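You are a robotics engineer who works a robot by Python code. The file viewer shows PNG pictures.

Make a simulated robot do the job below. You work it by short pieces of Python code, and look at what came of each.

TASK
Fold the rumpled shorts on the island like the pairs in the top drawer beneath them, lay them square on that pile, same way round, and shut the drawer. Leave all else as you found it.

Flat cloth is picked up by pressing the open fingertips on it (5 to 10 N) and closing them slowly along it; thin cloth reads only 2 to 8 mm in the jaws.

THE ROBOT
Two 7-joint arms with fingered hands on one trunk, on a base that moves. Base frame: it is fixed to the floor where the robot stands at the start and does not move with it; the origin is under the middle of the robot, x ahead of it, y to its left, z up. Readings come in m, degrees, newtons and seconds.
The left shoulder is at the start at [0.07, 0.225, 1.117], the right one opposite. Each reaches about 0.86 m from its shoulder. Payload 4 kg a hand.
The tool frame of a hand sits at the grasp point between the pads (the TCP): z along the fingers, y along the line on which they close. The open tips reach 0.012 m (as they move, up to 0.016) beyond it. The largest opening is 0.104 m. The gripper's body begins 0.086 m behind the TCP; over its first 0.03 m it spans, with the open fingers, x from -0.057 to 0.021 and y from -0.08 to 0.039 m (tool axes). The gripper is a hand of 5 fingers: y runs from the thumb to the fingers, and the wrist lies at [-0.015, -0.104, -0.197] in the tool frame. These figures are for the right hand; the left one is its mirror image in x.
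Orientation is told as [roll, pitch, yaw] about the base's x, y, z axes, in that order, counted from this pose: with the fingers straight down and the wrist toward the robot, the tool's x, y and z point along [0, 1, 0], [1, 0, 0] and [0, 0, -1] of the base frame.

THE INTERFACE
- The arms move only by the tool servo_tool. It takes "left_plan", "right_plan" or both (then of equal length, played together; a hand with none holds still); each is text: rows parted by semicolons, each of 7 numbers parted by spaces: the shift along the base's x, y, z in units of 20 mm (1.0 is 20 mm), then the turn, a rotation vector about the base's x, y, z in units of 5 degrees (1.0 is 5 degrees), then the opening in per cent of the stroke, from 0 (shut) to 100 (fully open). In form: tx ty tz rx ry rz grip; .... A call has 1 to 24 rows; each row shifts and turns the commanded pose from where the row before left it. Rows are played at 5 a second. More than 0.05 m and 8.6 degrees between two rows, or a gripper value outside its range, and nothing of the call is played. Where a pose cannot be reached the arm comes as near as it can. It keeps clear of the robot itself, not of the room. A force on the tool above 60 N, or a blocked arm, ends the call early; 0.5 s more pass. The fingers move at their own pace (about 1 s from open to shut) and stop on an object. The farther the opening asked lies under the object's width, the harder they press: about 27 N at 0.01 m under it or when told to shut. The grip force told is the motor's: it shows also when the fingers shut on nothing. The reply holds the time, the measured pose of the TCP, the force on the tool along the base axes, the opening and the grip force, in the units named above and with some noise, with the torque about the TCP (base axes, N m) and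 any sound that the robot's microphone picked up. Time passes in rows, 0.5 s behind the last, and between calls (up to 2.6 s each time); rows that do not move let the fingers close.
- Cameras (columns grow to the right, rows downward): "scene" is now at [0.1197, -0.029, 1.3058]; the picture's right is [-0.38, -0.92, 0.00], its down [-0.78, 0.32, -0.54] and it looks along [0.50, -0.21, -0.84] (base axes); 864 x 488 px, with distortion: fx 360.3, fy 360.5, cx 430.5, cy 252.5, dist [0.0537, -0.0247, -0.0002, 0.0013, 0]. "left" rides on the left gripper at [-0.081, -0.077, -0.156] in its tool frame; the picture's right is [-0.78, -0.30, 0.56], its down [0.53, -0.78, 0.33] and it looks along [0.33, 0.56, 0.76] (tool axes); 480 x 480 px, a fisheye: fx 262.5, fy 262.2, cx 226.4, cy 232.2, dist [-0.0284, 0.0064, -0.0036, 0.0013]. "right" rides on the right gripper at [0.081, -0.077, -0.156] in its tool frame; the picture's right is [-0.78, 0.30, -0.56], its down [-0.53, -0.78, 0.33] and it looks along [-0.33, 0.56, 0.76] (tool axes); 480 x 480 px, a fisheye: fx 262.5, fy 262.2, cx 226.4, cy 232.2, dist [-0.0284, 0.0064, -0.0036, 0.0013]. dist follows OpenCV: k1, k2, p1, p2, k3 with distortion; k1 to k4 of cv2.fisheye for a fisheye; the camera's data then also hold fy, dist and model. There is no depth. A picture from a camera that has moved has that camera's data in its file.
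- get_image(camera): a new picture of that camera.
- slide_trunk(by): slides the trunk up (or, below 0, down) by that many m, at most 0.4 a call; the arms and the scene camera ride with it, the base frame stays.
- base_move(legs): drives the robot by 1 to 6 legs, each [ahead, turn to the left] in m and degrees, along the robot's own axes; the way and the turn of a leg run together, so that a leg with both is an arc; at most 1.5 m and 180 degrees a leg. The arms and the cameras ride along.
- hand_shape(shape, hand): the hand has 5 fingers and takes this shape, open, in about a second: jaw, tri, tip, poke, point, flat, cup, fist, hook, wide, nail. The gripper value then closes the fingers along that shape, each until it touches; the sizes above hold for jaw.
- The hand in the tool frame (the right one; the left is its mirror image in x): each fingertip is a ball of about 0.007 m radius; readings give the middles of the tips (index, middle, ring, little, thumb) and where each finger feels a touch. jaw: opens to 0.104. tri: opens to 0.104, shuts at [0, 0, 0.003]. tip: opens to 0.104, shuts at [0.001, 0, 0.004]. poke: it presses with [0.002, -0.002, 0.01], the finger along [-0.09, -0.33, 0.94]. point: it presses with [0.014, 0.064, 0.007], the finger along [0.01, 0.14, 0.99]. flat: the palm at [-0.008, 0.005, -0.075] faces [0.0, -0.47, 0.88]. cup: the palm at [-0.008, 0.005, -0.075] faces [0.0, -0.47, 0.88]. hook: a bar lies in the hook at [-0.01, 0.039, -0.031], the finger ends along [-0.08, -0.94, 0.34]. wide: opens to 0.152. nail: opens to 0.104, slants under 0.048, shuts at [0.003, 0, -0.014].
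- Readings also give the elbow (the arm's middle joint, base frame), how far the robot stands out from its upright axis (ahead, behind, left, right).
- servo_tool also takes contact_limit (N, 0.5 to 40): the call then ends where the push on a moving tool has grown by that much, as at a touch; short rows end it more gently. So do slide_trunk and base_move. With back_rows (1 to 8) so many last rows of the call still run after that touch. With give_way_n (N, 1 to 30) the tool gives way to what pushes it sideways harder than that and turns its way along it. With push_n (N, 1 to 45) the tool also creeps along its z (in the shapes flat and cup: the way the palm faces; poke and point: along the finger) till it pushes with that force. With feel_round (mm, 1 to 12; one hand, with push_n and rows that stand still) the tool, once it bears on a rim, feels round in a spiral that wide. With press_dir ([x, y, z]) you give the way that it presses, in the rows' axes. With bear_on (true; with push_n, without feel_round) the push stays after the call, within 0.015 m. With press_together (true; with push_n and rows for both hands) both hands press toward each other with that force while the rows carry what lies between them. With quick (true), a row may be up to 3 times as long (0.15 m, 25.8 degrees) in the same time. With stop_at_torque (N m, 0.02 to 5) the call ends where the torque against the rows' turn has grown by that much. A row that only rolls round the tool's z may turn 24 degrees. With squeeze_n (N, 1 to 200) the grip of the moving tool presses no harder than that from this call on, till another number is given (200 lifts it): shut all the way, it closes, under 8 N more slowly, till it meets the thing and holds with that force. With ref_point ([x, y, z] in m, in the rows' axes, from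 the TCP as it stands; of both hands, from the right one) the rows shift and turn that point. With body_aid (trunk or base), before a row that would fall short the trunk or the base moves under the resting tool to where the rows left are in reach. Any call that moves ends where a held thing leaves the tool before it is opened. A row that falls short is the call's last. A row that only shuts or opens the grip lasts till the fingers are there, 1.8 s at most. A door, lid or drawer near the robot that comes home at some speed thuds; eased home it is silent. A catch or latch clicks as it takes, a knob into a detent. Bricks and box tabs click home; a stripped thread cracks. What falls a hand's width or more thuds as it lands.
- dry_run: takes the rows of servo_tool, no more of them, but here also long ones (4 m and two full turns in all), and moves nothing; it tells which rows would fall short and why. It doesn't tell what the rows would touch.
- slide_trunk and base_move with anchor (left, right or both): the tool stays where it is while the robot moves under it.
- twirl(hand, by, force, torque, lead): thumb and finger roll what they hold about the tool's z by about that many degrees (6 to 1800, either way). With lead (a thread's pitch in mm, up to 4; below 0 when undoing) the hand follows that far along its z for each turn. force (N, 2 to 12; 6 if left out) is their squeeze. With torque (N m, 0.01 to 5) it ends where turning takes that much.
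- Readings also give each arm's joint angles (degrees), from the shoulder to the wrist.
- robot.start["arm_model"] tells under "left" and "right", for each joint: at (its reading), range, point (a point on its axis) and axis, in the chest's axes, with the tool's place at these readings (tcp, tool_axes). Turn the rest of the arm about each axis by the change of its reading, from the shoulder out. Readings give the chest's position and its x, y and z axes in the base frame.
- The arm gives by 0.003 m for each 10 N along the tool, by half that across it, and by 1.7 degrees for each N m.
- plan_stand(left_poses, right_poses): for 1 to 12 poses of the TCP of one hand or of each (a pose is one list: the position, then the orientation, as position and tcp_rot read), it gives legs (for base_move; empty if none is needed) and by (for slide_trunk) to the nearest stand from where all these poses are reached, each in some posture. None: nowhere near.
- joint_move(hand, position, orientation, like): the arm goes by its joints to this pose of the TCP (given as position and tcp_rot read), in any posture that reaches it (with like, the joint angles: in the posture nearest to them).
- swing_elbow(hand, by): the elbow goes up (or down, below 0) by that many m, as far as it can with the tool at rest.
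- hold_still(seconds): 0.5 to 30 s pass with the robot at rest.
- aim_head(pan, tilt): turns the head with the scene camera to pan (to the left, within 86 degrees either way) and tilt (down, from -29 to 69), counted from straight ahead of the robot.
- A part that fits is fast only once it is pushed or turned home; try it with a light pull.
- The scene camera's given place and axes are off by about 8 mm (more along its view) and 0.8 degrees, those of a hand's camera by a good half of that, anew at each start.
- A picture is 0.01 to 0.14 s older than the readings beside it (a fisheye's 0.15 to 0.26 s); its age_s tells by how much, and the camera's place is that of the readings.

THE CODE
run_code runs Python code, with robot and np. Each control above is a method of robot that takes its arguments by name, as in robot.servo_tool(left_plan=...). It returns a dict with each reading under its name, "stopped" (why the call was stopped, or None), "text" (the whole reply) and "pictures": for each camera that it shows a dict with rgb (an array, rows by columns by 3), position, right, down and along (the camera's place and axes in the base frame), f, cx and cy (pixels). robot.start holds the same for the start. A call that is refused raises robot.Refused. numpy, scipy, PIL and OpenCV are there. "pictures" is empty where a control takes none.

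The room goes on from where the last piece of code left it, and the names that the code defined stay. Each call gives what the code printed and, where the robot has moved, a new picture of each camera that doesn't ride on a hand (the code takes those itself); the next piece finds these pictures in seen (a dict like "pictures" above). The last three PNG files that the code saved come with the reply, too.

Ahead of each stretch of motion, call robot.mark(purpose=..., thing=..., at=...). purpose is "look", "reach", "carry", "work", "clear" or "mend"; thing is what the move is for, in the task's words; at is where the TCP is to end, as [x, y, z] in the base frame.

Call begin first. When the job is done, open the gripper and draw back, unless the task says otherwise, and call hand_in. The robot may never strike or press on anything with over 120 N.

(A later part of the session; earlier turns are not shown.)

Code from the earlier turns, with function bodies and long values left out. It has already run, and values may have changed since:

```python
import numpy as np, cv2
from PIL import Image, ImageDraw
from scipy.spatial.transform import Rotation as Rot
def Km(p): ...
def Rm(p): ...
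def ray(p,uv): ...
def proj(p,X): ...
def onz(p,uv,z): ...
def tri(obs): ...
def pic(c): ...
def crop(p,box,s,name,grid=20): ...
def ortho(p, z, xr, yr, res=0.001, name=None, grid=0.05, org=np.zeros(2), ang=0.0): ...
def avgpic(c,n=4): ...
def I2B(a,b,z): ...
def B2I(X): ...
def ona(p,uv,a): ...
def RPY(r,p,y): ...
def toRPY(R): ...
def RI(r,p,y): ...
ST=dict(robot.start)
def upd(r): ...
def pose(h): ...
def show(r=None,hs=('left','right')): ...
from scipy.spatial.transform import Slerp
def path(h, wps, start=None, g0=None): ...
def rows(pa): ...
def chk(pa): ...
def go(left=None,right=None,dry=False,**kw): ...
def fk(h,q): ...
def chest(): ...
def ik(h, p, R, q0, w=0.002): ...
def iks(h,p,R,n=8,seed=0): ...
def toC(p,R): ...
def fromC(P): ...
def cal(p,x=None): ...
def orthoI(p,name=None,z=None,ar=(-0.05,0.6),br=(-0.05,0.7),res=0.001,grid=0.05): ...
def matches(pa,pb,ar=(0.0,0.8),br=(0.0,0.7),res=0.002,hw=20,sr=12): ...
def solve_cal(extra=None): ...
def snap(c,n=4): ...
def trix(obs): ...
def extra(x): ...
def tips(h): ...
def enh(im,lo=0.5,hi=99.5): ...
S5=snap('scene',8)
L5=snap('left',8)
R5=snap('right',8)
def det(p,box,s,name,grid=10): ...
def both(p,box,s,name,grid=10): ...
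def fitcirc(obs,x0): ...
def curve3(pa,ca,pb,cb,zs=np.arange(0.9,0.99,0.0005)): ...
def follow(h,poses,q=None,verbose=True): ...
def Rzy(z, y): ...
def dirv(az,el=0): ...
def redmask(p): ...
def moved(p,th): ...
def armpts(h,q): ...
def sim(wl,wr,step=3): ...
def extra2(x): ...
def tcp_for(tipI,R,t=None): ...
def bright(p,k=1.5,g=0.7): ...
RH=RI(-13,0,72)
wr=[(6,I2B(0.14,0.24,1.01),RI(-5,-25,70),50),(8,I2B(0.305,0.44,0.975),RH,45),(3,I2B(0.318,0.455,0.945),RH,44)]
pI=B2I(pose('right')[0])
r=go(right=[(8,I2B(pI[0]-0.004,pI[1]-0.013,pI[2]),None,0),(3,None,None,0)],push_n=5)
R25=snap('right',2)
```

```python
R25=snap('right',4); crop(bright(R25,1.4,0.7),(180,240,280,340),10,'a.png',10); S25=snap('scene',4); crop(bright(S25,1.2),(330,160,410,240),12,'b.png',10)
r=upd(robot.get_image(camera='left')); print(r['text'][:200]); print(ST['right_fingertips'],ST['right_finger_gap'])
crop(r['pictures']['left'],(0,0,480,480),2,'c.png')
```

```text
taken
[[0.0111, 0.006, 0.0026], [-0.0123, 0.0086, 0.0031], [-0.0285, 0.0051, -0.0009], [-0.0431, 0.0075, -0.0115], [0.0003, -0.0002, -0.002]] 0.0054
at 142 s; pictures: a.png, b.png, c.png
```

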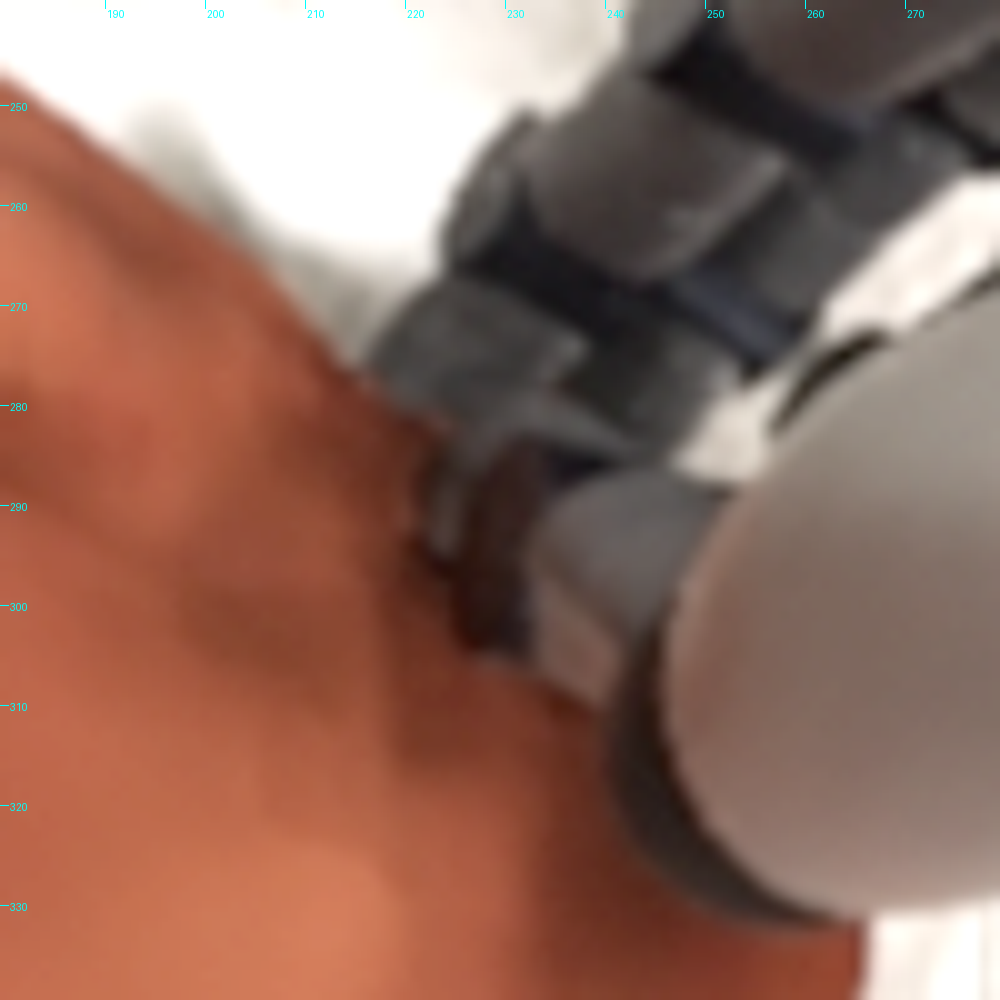

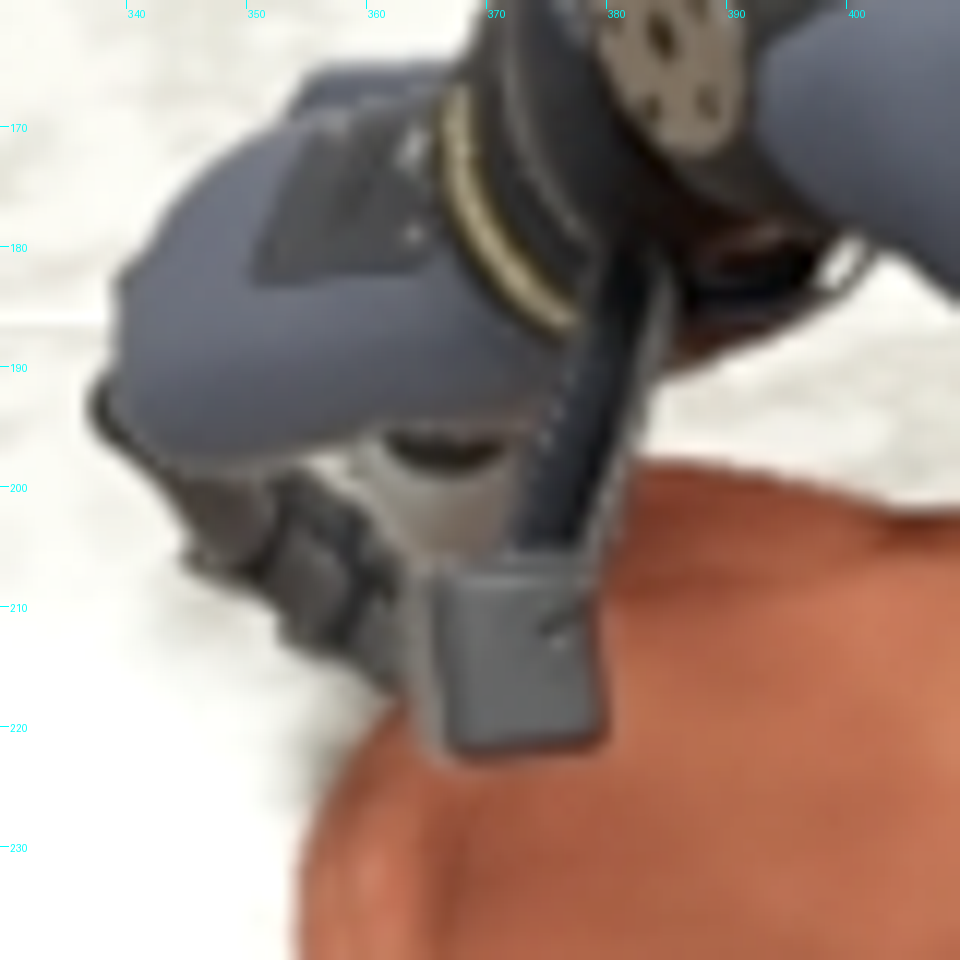

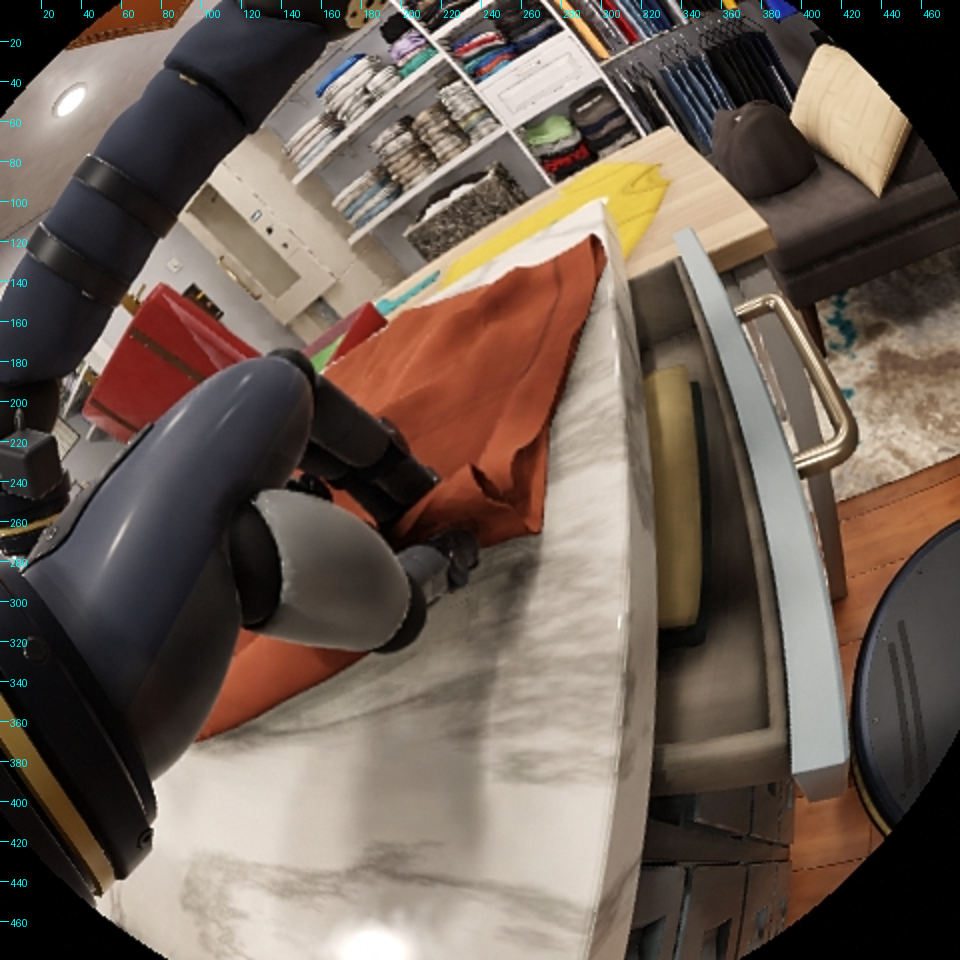

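```python
RH=RI(-11,-7,72)
robot.mark(purpose='mend',thing='shorts (hem corner, pinch again)',at=[float(v) for v in I2B(0.32,0.443,0.912)])
r=go(right=[(2,I2B(0.317,0.446,0.932),RI(-12,-3,72),20),(3,I2B(0.321,0.443,0.932),RH,52)])
r=go(right=[(6,I2B(0.321,0.443,0.903),RH,52)],contact_limit=7); print(B2I(tips('right')))
R25=snap('right',2); crop(bright(R25,1.2,0.8),(100,180,320,400),5,'a.png')
```

```text
stopped: None
left I [0.0523 0.381  0.9232] rpyI [ -0.7 -24.2 -72. ] F [1.1, 0.0, -0.1] gap 0.0037 gf 27.1 elbI [-0.098  0.795  1.215] q [76.9, 57.5, -116.8, 118.4, -32.0, 2.8, 94.3]
right I [0.3197 0.4418 0.9286] rpyI [-10.9  -6.6  71.9] F [-0.4, 0.4, -0.4] gap 0.0516 gf 0.0 elbI [0.03  0.126 1.164] q [70.6, -4.8, -81.1, 39.8, -93.8, 39.1, 141.0]
base I [-0.3493  0.3032] -14.7 chest z 1.2689 t 143.7
stopped: stopped in row 5 (right hand): the force on the tool changed by as much as was asked; the commanded pose now lies on the row's line, as far along as the tool got
left I [0.0518 0.3805 0.9235] rpyI [ -0.6 -24.2 -72.1] F [0.7, 0.2, -0.5] gap 0.0037 gf 27.3 elbI [-0.096  0.798  1.216] q [76.9, 57.5, -116.8, 118.4, -32.0, 2.8, 94.3]
right I [0.3206 0.4429 0.918 ] rpyI [-10.9  -6.5  71.9] F [0.3, -0.5, 2.0] gap 0.0537 gf 0.0 elbI [0.026 0.133 1.157] q [69.7, -6.0, -80.8, 37.3, -93.2, 38.6, 138.8]
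base I [-0.3493  0.3032] -14.7 chest z 1.2681 t 145.3
[[0.3264 0.4769 0.9173]
 [0.3422 0.4718 0.9198]
 [0.3573 0.4661 0.9274]
 [0.3696 0.4635 0.9424]
 [0.3108 0.4103 0.911 ]]
at 145 s; pictures: scene, a.png
```

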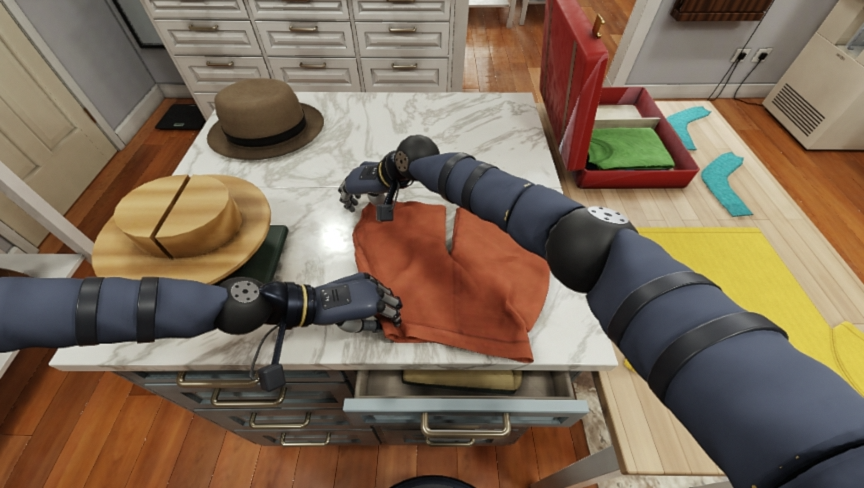

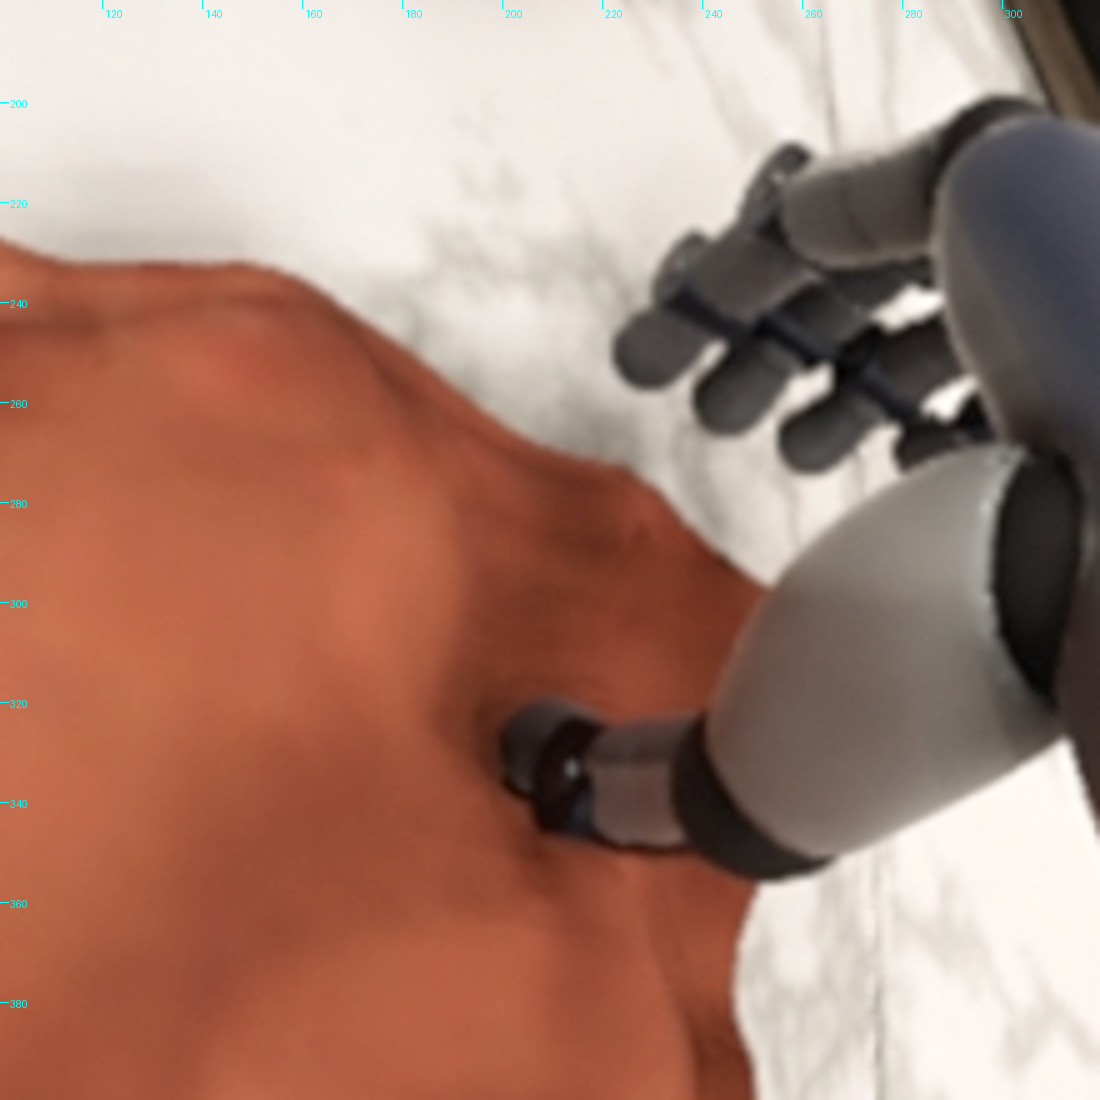

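```python
RH=RI(-11,-3.5,72)
r=go(right=[(3,I2B(0.3206,0.4425,0.9155),RH,52),(9,I2B(0.321,0.443,0.912),None,0),(3,None,None,0)],push_n=7); print(B2I(tips('right')),r['right_fingertips'])
R25=snap('right',1); crop(bright(R25,1.2,0.8),(140,200,320,380),6,'a.png')
```

```text
stopped: None
left I [0.0501 0.3813 0.9225] rpyI [ -0.6 -24.2 -72.1] F [-0.8, -0.6, -0.3] gap 0.0037 gf 26.5 elbI [-0.1    0.796  1.214] q [76.9, 57.5, -116.8, 118.4, -32.0, 2.8, 94.3]
right I [0.3206 0.4451 0.9122] rpyI [-11.2  -4.4  72.3] F [-2.1, 0.9, 8.5] gap 0.0088 gf 27.1 elbI [0.025 0.148 1.161] q [70.1, -8.9, -80.8, 32.3, -92.5, 40.1, 136.1]
base I [-0.3493  0.3032] -14.7 chest z 1.2683 t 150.4
[[0.3208 0.4592 0.9085]
 [0.3352 0.4524 0.9122]
 [0.3492 0.4434 0.9163]
 [0.3602 0.4415 0.9328]
 [0.3183 0.4418 0.911 ]] [[0.005, 0.0132, 0.0038], [-0.0113, 0.0114, 0.0031], [-0.0279, 0.0074, 0.0019], [-0.0419, 0.0102, -0.012], [0.0014, -0.0039, 0.0006]]
at 150 s; pictures: scene, a.png
```

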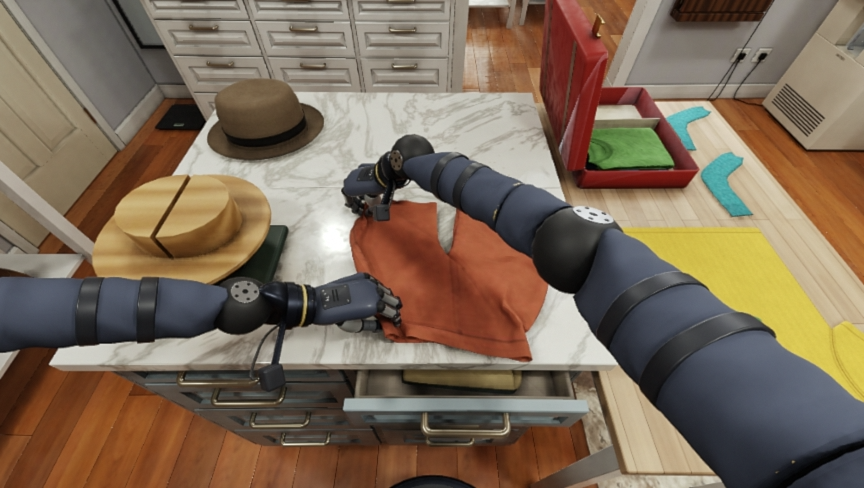

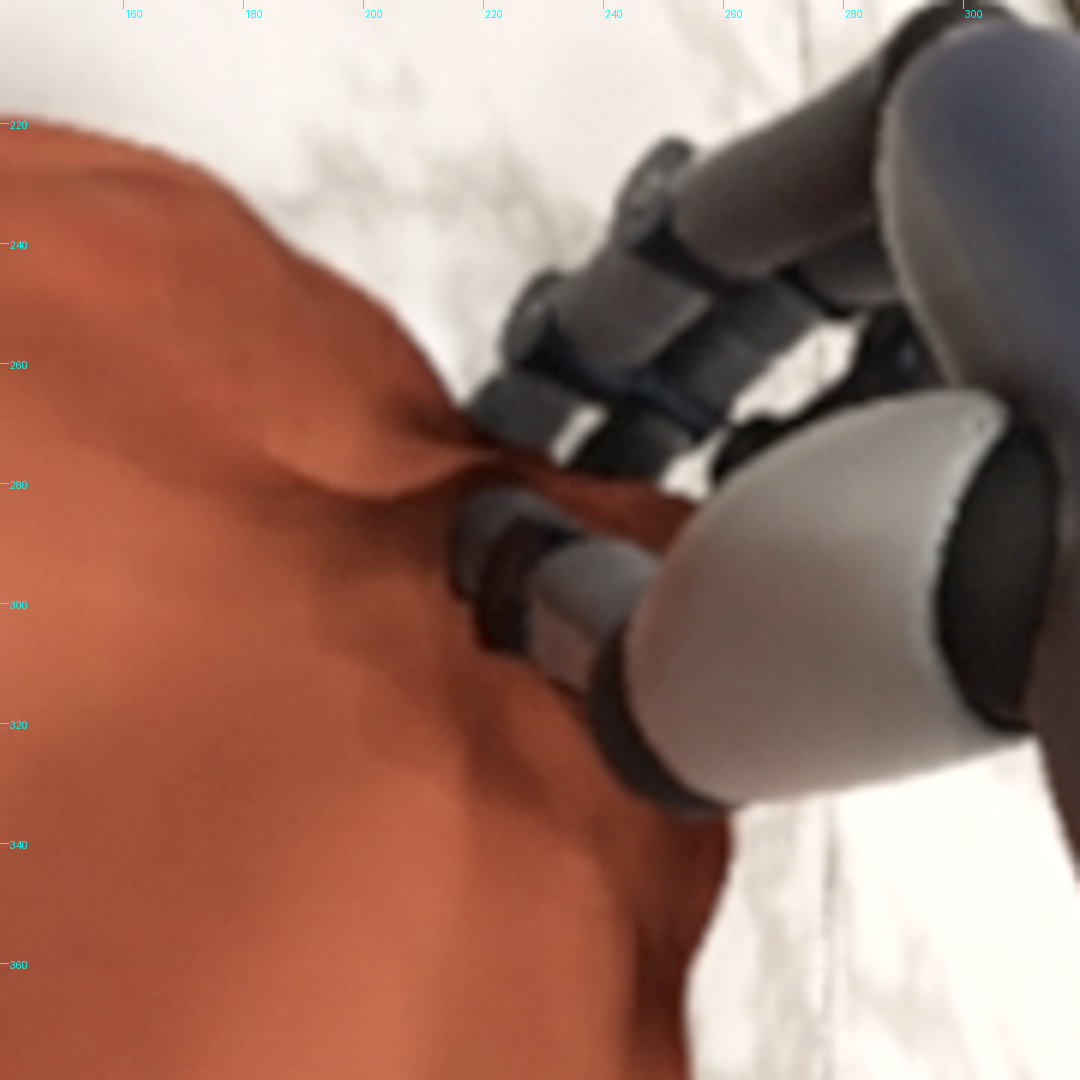

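```python
print('lid top near',[ (B2I(X),e) for X,e in [tri([(cal(S5),(607,55)),(cal(R5),(306,172))]),tri([(cal(S5),(568,168)),(cal(L5),(412,92))])]])
pl,Rl=pose('left');pr,Rr=pose('right'); pl=B2I(pl);pr=B2I(pr)
el=np.array([0.026,0.168,0.938]); er=np.array([0.295,0.108,0.938]); RLe=RI(0,12,-92); RRe=RI(-3,-33,80)
sl=Slerp([0,1],Rot.from_matrix([Rl,RLe])); sr=Slerp([0,1],Rot.from_matrix([Rr,RRe]))
def arc(p0,p1,h,s):
    u=(1-np.cos(np.pi*s))/2; p=p0*(1-u)+p1*u; p[2]+=h*np.sin(np.pi*s); return p
wl=[];wr=[];N=22
for i in range(1,N+1):
    s=i/N; s=0.5*s+0.5*(3*s*s-2*s**3); u=(1-np.cos(np.pi*s))/2
    wl.append((1,I2B(*arc(pl,el,0.078,s)),sl(u).as_matrix(),0)); wr.append((1,I2B(*arc(pr,er,0.125,s)),sr(u).as_matrix(),0))
r=go(left=wl,right=wr,dry=True); sim(wl,wr,3)
```

```text
lid top near [(array([ 0.51  , -0.0296,  1.1404]), [array([-0.1, -0. ]), array([0.1, 0.1])]), (array([ 0.4939, -0.032 ,  0.8833]), [array([-0.1,  0.1]), array([ 0. , -0.1])])]
{'left': (22, np.float64(0.0192), np.float64(3.6)), 'right': (22, np.float64(0.0303), np.float64(2.8))}
every row is in reach
left fingertips at the last pose, as now bent (base frame): [[0.376, -0.258, 0.931], [0.389, -0.255, 0.935], [0.405, -0.258, 0.936], [0.419, -0.267, 0.949], [0.377, -0.247, 0.939]]
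right fingertips at the last pose, as now bent (base frame): [[0.624, -0.361, 0.937], [0.639, -0.37, 0.938], [0.652, -0.381, 0.938], [0.662, -0.392, 0.951], [0.622, -0.377, 0.932]]
0  l err 0.000 m 26 r err 0.000 m 14 arms 0.085 hat 0.073 tcp dist 0.278
3  l err 0.000 m 23 r err 0.000 m 18 arms 0.09 hat 0.089 tcp dist 0.277
6  l err 0.000 m 19 r err 0.000 m 27 arms 0.1 hat 0.121 tcp dist 0.276
9  l err 0.000 m 19 r err 0.000 m 37 arms 0.114 hat 0.125 tcp dist 0.274
12  l err 0.000 m 25 r err 0.000 m 55 arms 0.133 hat 0.098 tcp dist 0.273
15  l err 0.000 m 35 r err 0.000 m 61 arms 0.15 hat 0.103 tcp dist 0.274
18  l err 0.000 m 31 r err 0.000 m 52 arms 0.16 hat 0.123 tcp dist 0.275
21  l err 0.000 m 29 r err 0.000 m 42 arms 0.161 hat 0.129 tcp dist 0.276
22  l err 0.000 m 28 r err 0.000 m 40 arms 0.16 hat 0.129 tcp dist 0.276
at 150 s; pictures: scene
```

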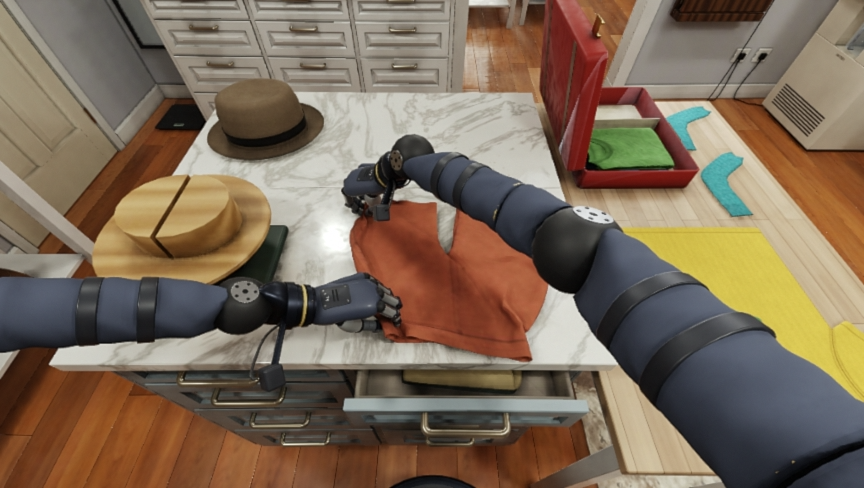

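```python
robot.mark(purpose='work',thing='shorts (fold leg onto leg)',at=[float(v) for v in I2B(*er)])
r=go(left=wl[:9],right=wr[:9])
R26=snap('right',1);L26=snap('left',1)
Image.fromarray(np.hstack([L26['rgb'],R26['rgb']])).resize((1920,960),Image.BICUBIC).save('a.png')
```

```text
stopped: None
left I [0.0427 0.3078 0.9991] rpyI [  1.1 -12.4 -78.8] F [0.1, -0.1, -0.5] gap 0.004 gf 26.9 elbI [-0.012  0.678  1.379] q [115.4, 29.2, -140.2, 124.9, -13.7, -6.5, 106.7]
right I [0.3133 0.3317 1.0359] rpyI [ -8.3 -13.1  75. ] F [-0.2, 1.2, 0.2] gap 0.0061 gf 12.9 elbI [ 0.027 -0.013  1.194] q [75.5, 19.4, -75.7, 66.5, -83.5, 46.5, 139.6]
base I [-0.3493  0.3032] -14.7 chest z 1.2675 t 153.4
at 154 s; pictures: scene, a.png
```

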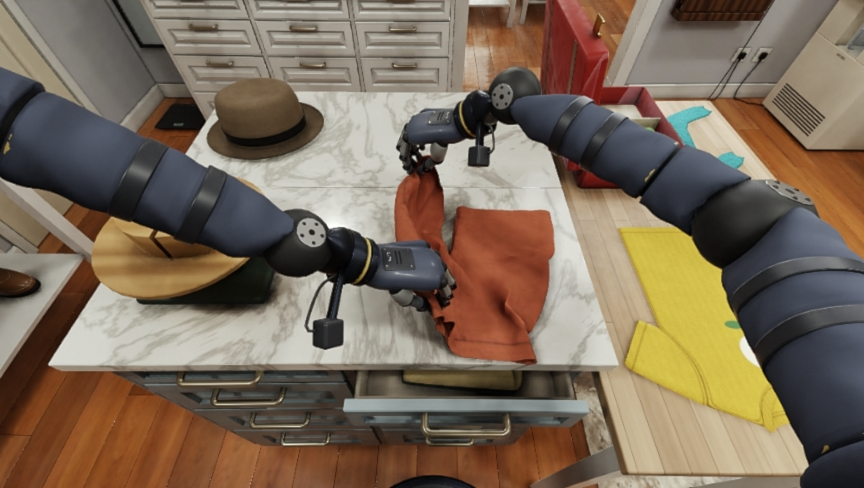

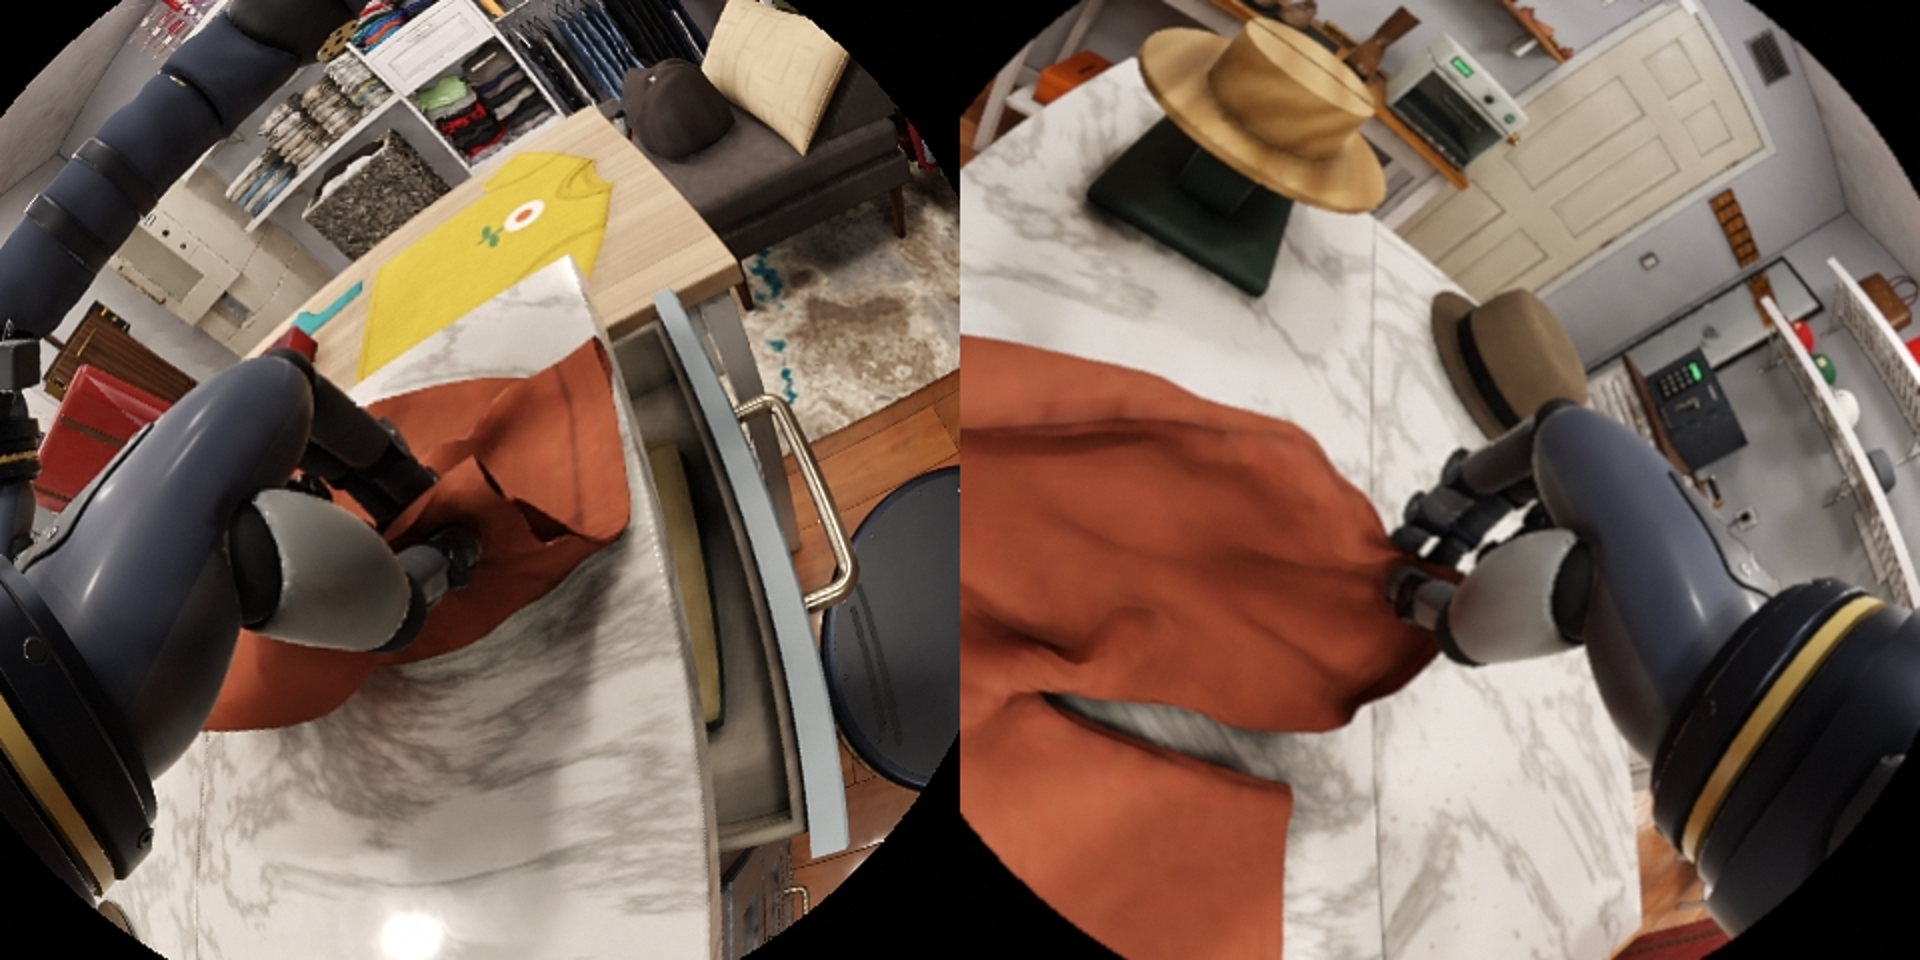

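```python
import inspect
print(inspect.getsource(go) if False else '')
ps=snap('scene',3)
from PIL import Image
Image.fromarray(ps['rgb']).resize((1728,976),Image.LANCZOS).save('s.png')
pl=snap('left',2); pr=snap('right',2)
Image.fromarray(np.hstack([pl['rgb'],pr['rgb']])).resize((1600,800),Image.LANCZOS).save('h.png')
for h in ('left','right'):
    p,R=pose(h); print(h,B2I(p))
for w in wl[9:]: print(w[0],np.round(B2I(w[1]),3),w[3])
for w in wr[9:]: print(w[0],np.round(B2I(w[1]),3),w[3])
```

```text
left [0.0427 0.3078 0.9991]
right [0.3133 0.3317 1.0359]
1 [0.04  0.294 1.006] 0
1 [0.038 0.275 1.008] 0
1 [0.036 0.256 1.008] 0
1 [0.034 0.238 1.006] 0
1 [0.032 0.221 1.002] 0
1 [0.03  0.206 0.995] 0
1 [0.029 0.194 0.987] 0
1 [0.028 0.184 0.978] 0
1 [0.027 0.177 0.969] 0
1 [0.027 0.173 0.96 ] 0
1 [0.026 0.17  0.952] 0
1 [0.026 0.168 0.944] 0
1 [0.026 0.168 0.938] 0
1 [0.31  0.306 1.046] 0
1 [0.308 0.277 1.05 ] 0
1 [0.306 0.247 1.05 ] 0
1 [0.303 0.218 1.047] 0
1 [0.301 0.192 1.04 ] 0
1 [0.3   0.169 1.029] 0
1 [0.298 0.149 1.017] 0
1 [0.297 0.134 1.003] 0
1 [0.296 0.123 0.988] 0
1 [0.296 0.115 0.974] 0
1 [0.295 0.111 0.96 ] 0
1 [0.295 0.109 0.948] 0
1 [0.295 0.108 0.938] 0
at 154 s; pictures: s.png, h.png
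```

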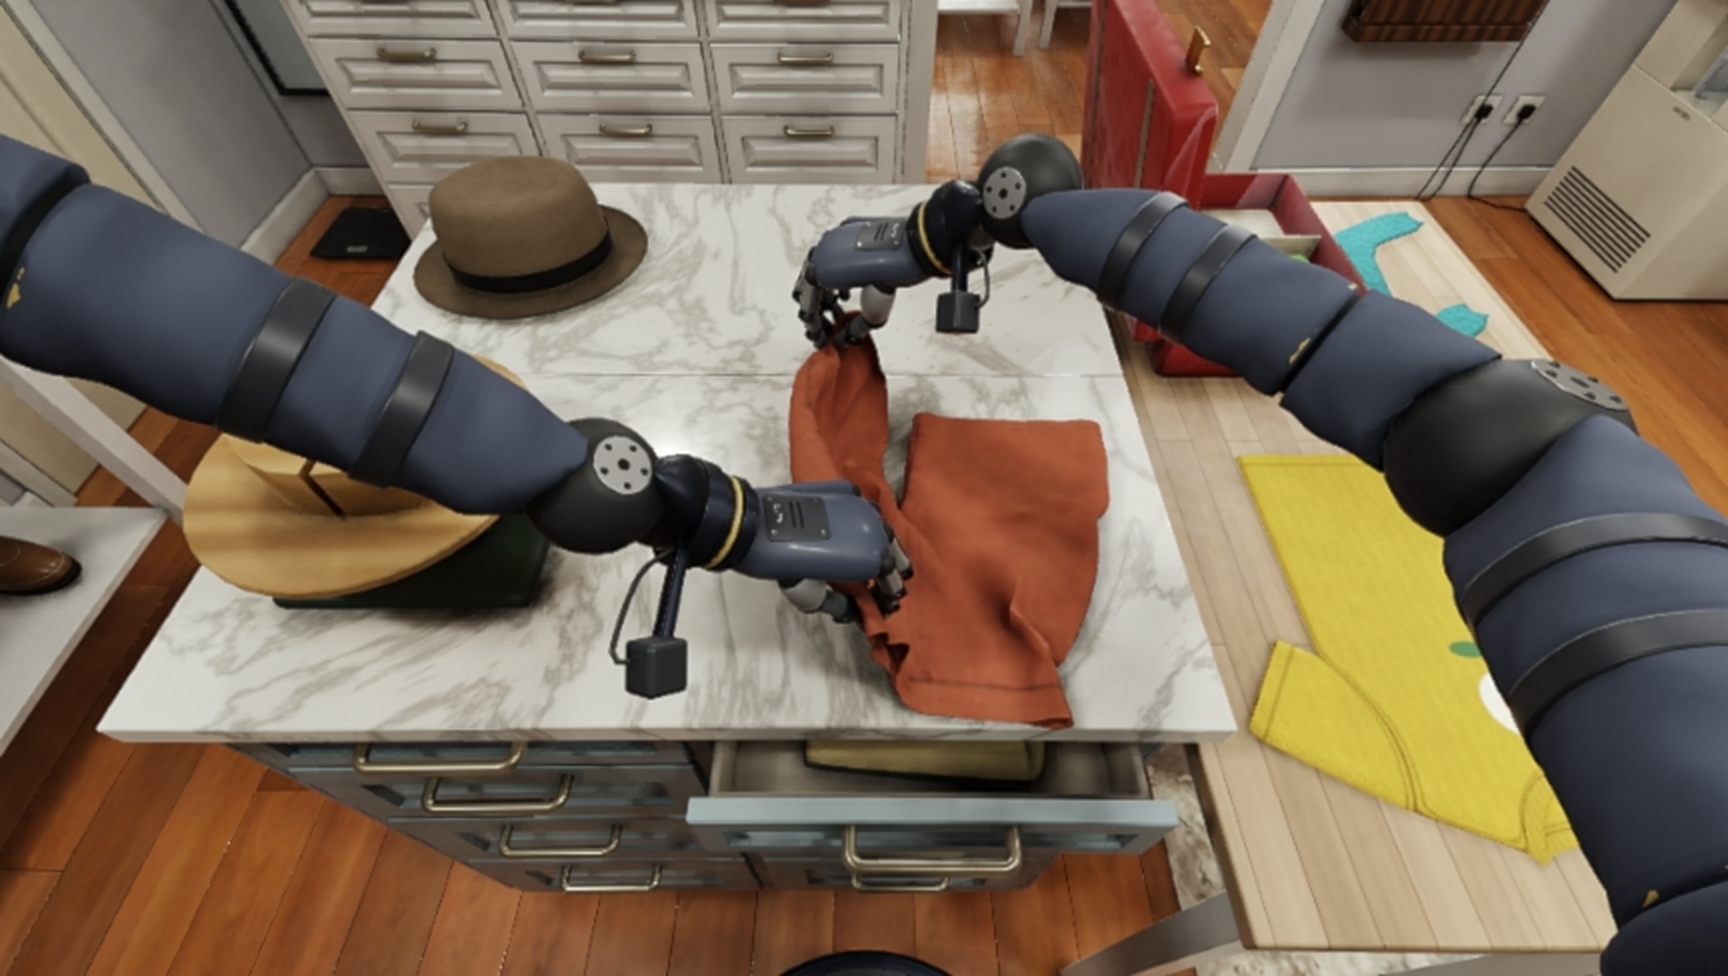

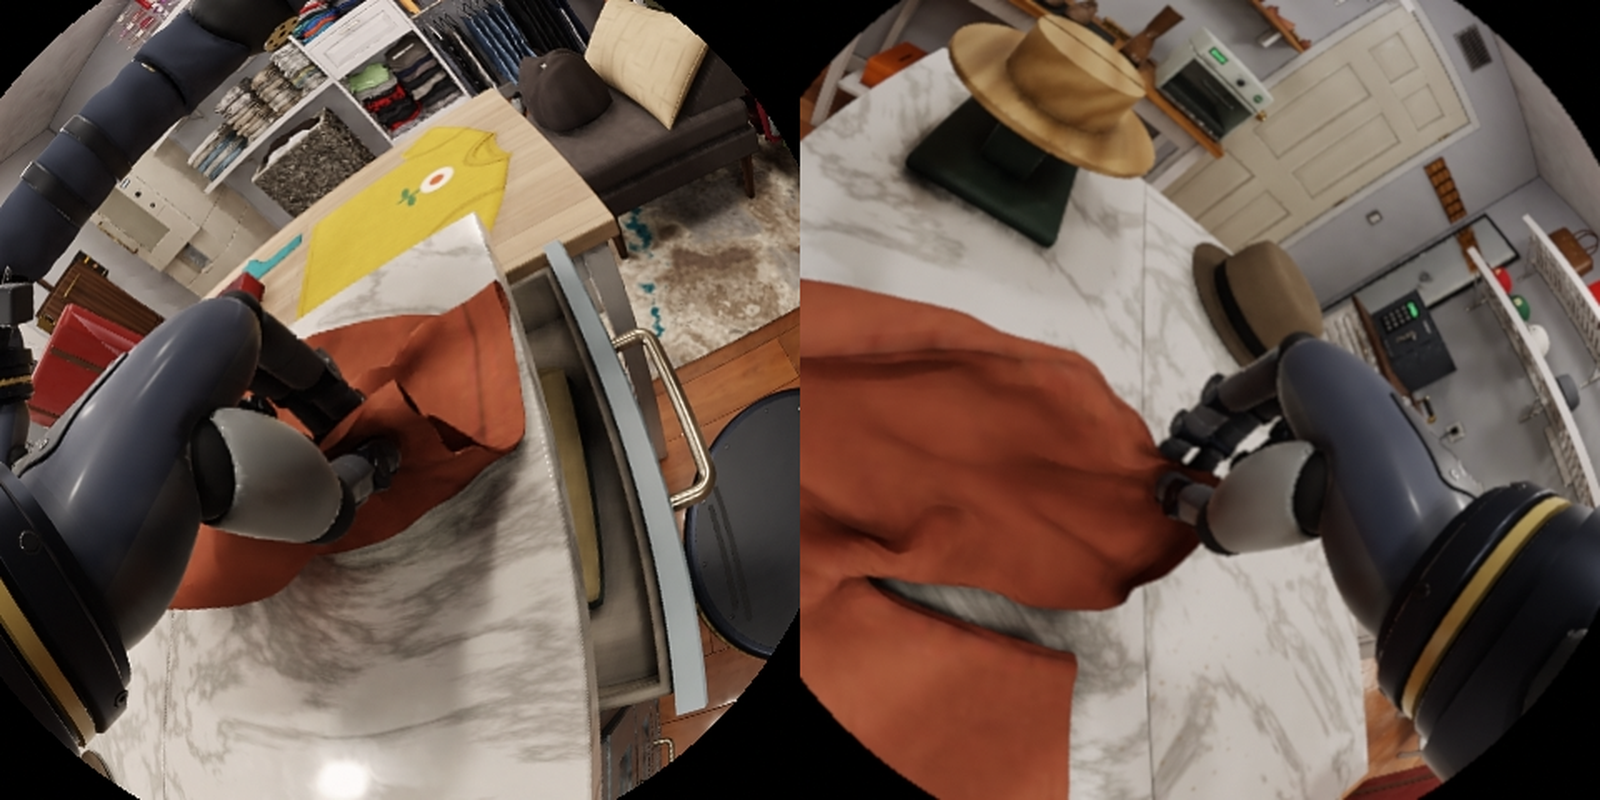

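```python
robot.mark(purpose="work",thing="shorts",at=[float(x) for x in wr[-1][1]])
go(left=wl[9:],right=wr[9:])
ps=snap('scene',3)
Image.fromarray(ps['rgb']).resize((1728,976),Image.LANCZOS).save('s.png')
pl=snap('left',2); pr=snap('right',2)
Image.fromarray(np.hstack([pl['rgb'],pr['rgb']])).resize((1600,800),Image.LANCZOS).save('h.png')
orthoI(cal(ps),'o.png',0.91,(-0.08,0.45),(-0.02,0.5),0.0006)
```

```text
stopped: None
left I [0.0274 0.1706 0.9399] rpyI [  0.   12.1 -91.8] F [0.4, -0.2, 0.5] gap 0.004 gf 26.7 elbI [-0.001  0.413  1.405] q [118.2, -18.0, -140.2, 96.8, -28.5, 11.5, 147.2]
right I [0.2947 0.1086 0.9363] rpyI [ -2.9 -32.7  80. ] F [0.3, 0.3, -0.1] gap 0.0062 gf 11.8 elbI [-0.036 -0.085  1.109] q [54.8, 32.3, -52.1, 42.3, -49.8, 71.6, 82.4]
base I [-0.3493  0.3032] -14.7 chest z 1.2693 t 157.3
at 157 s; pictures: scene, s.png, h.png, o.png
```

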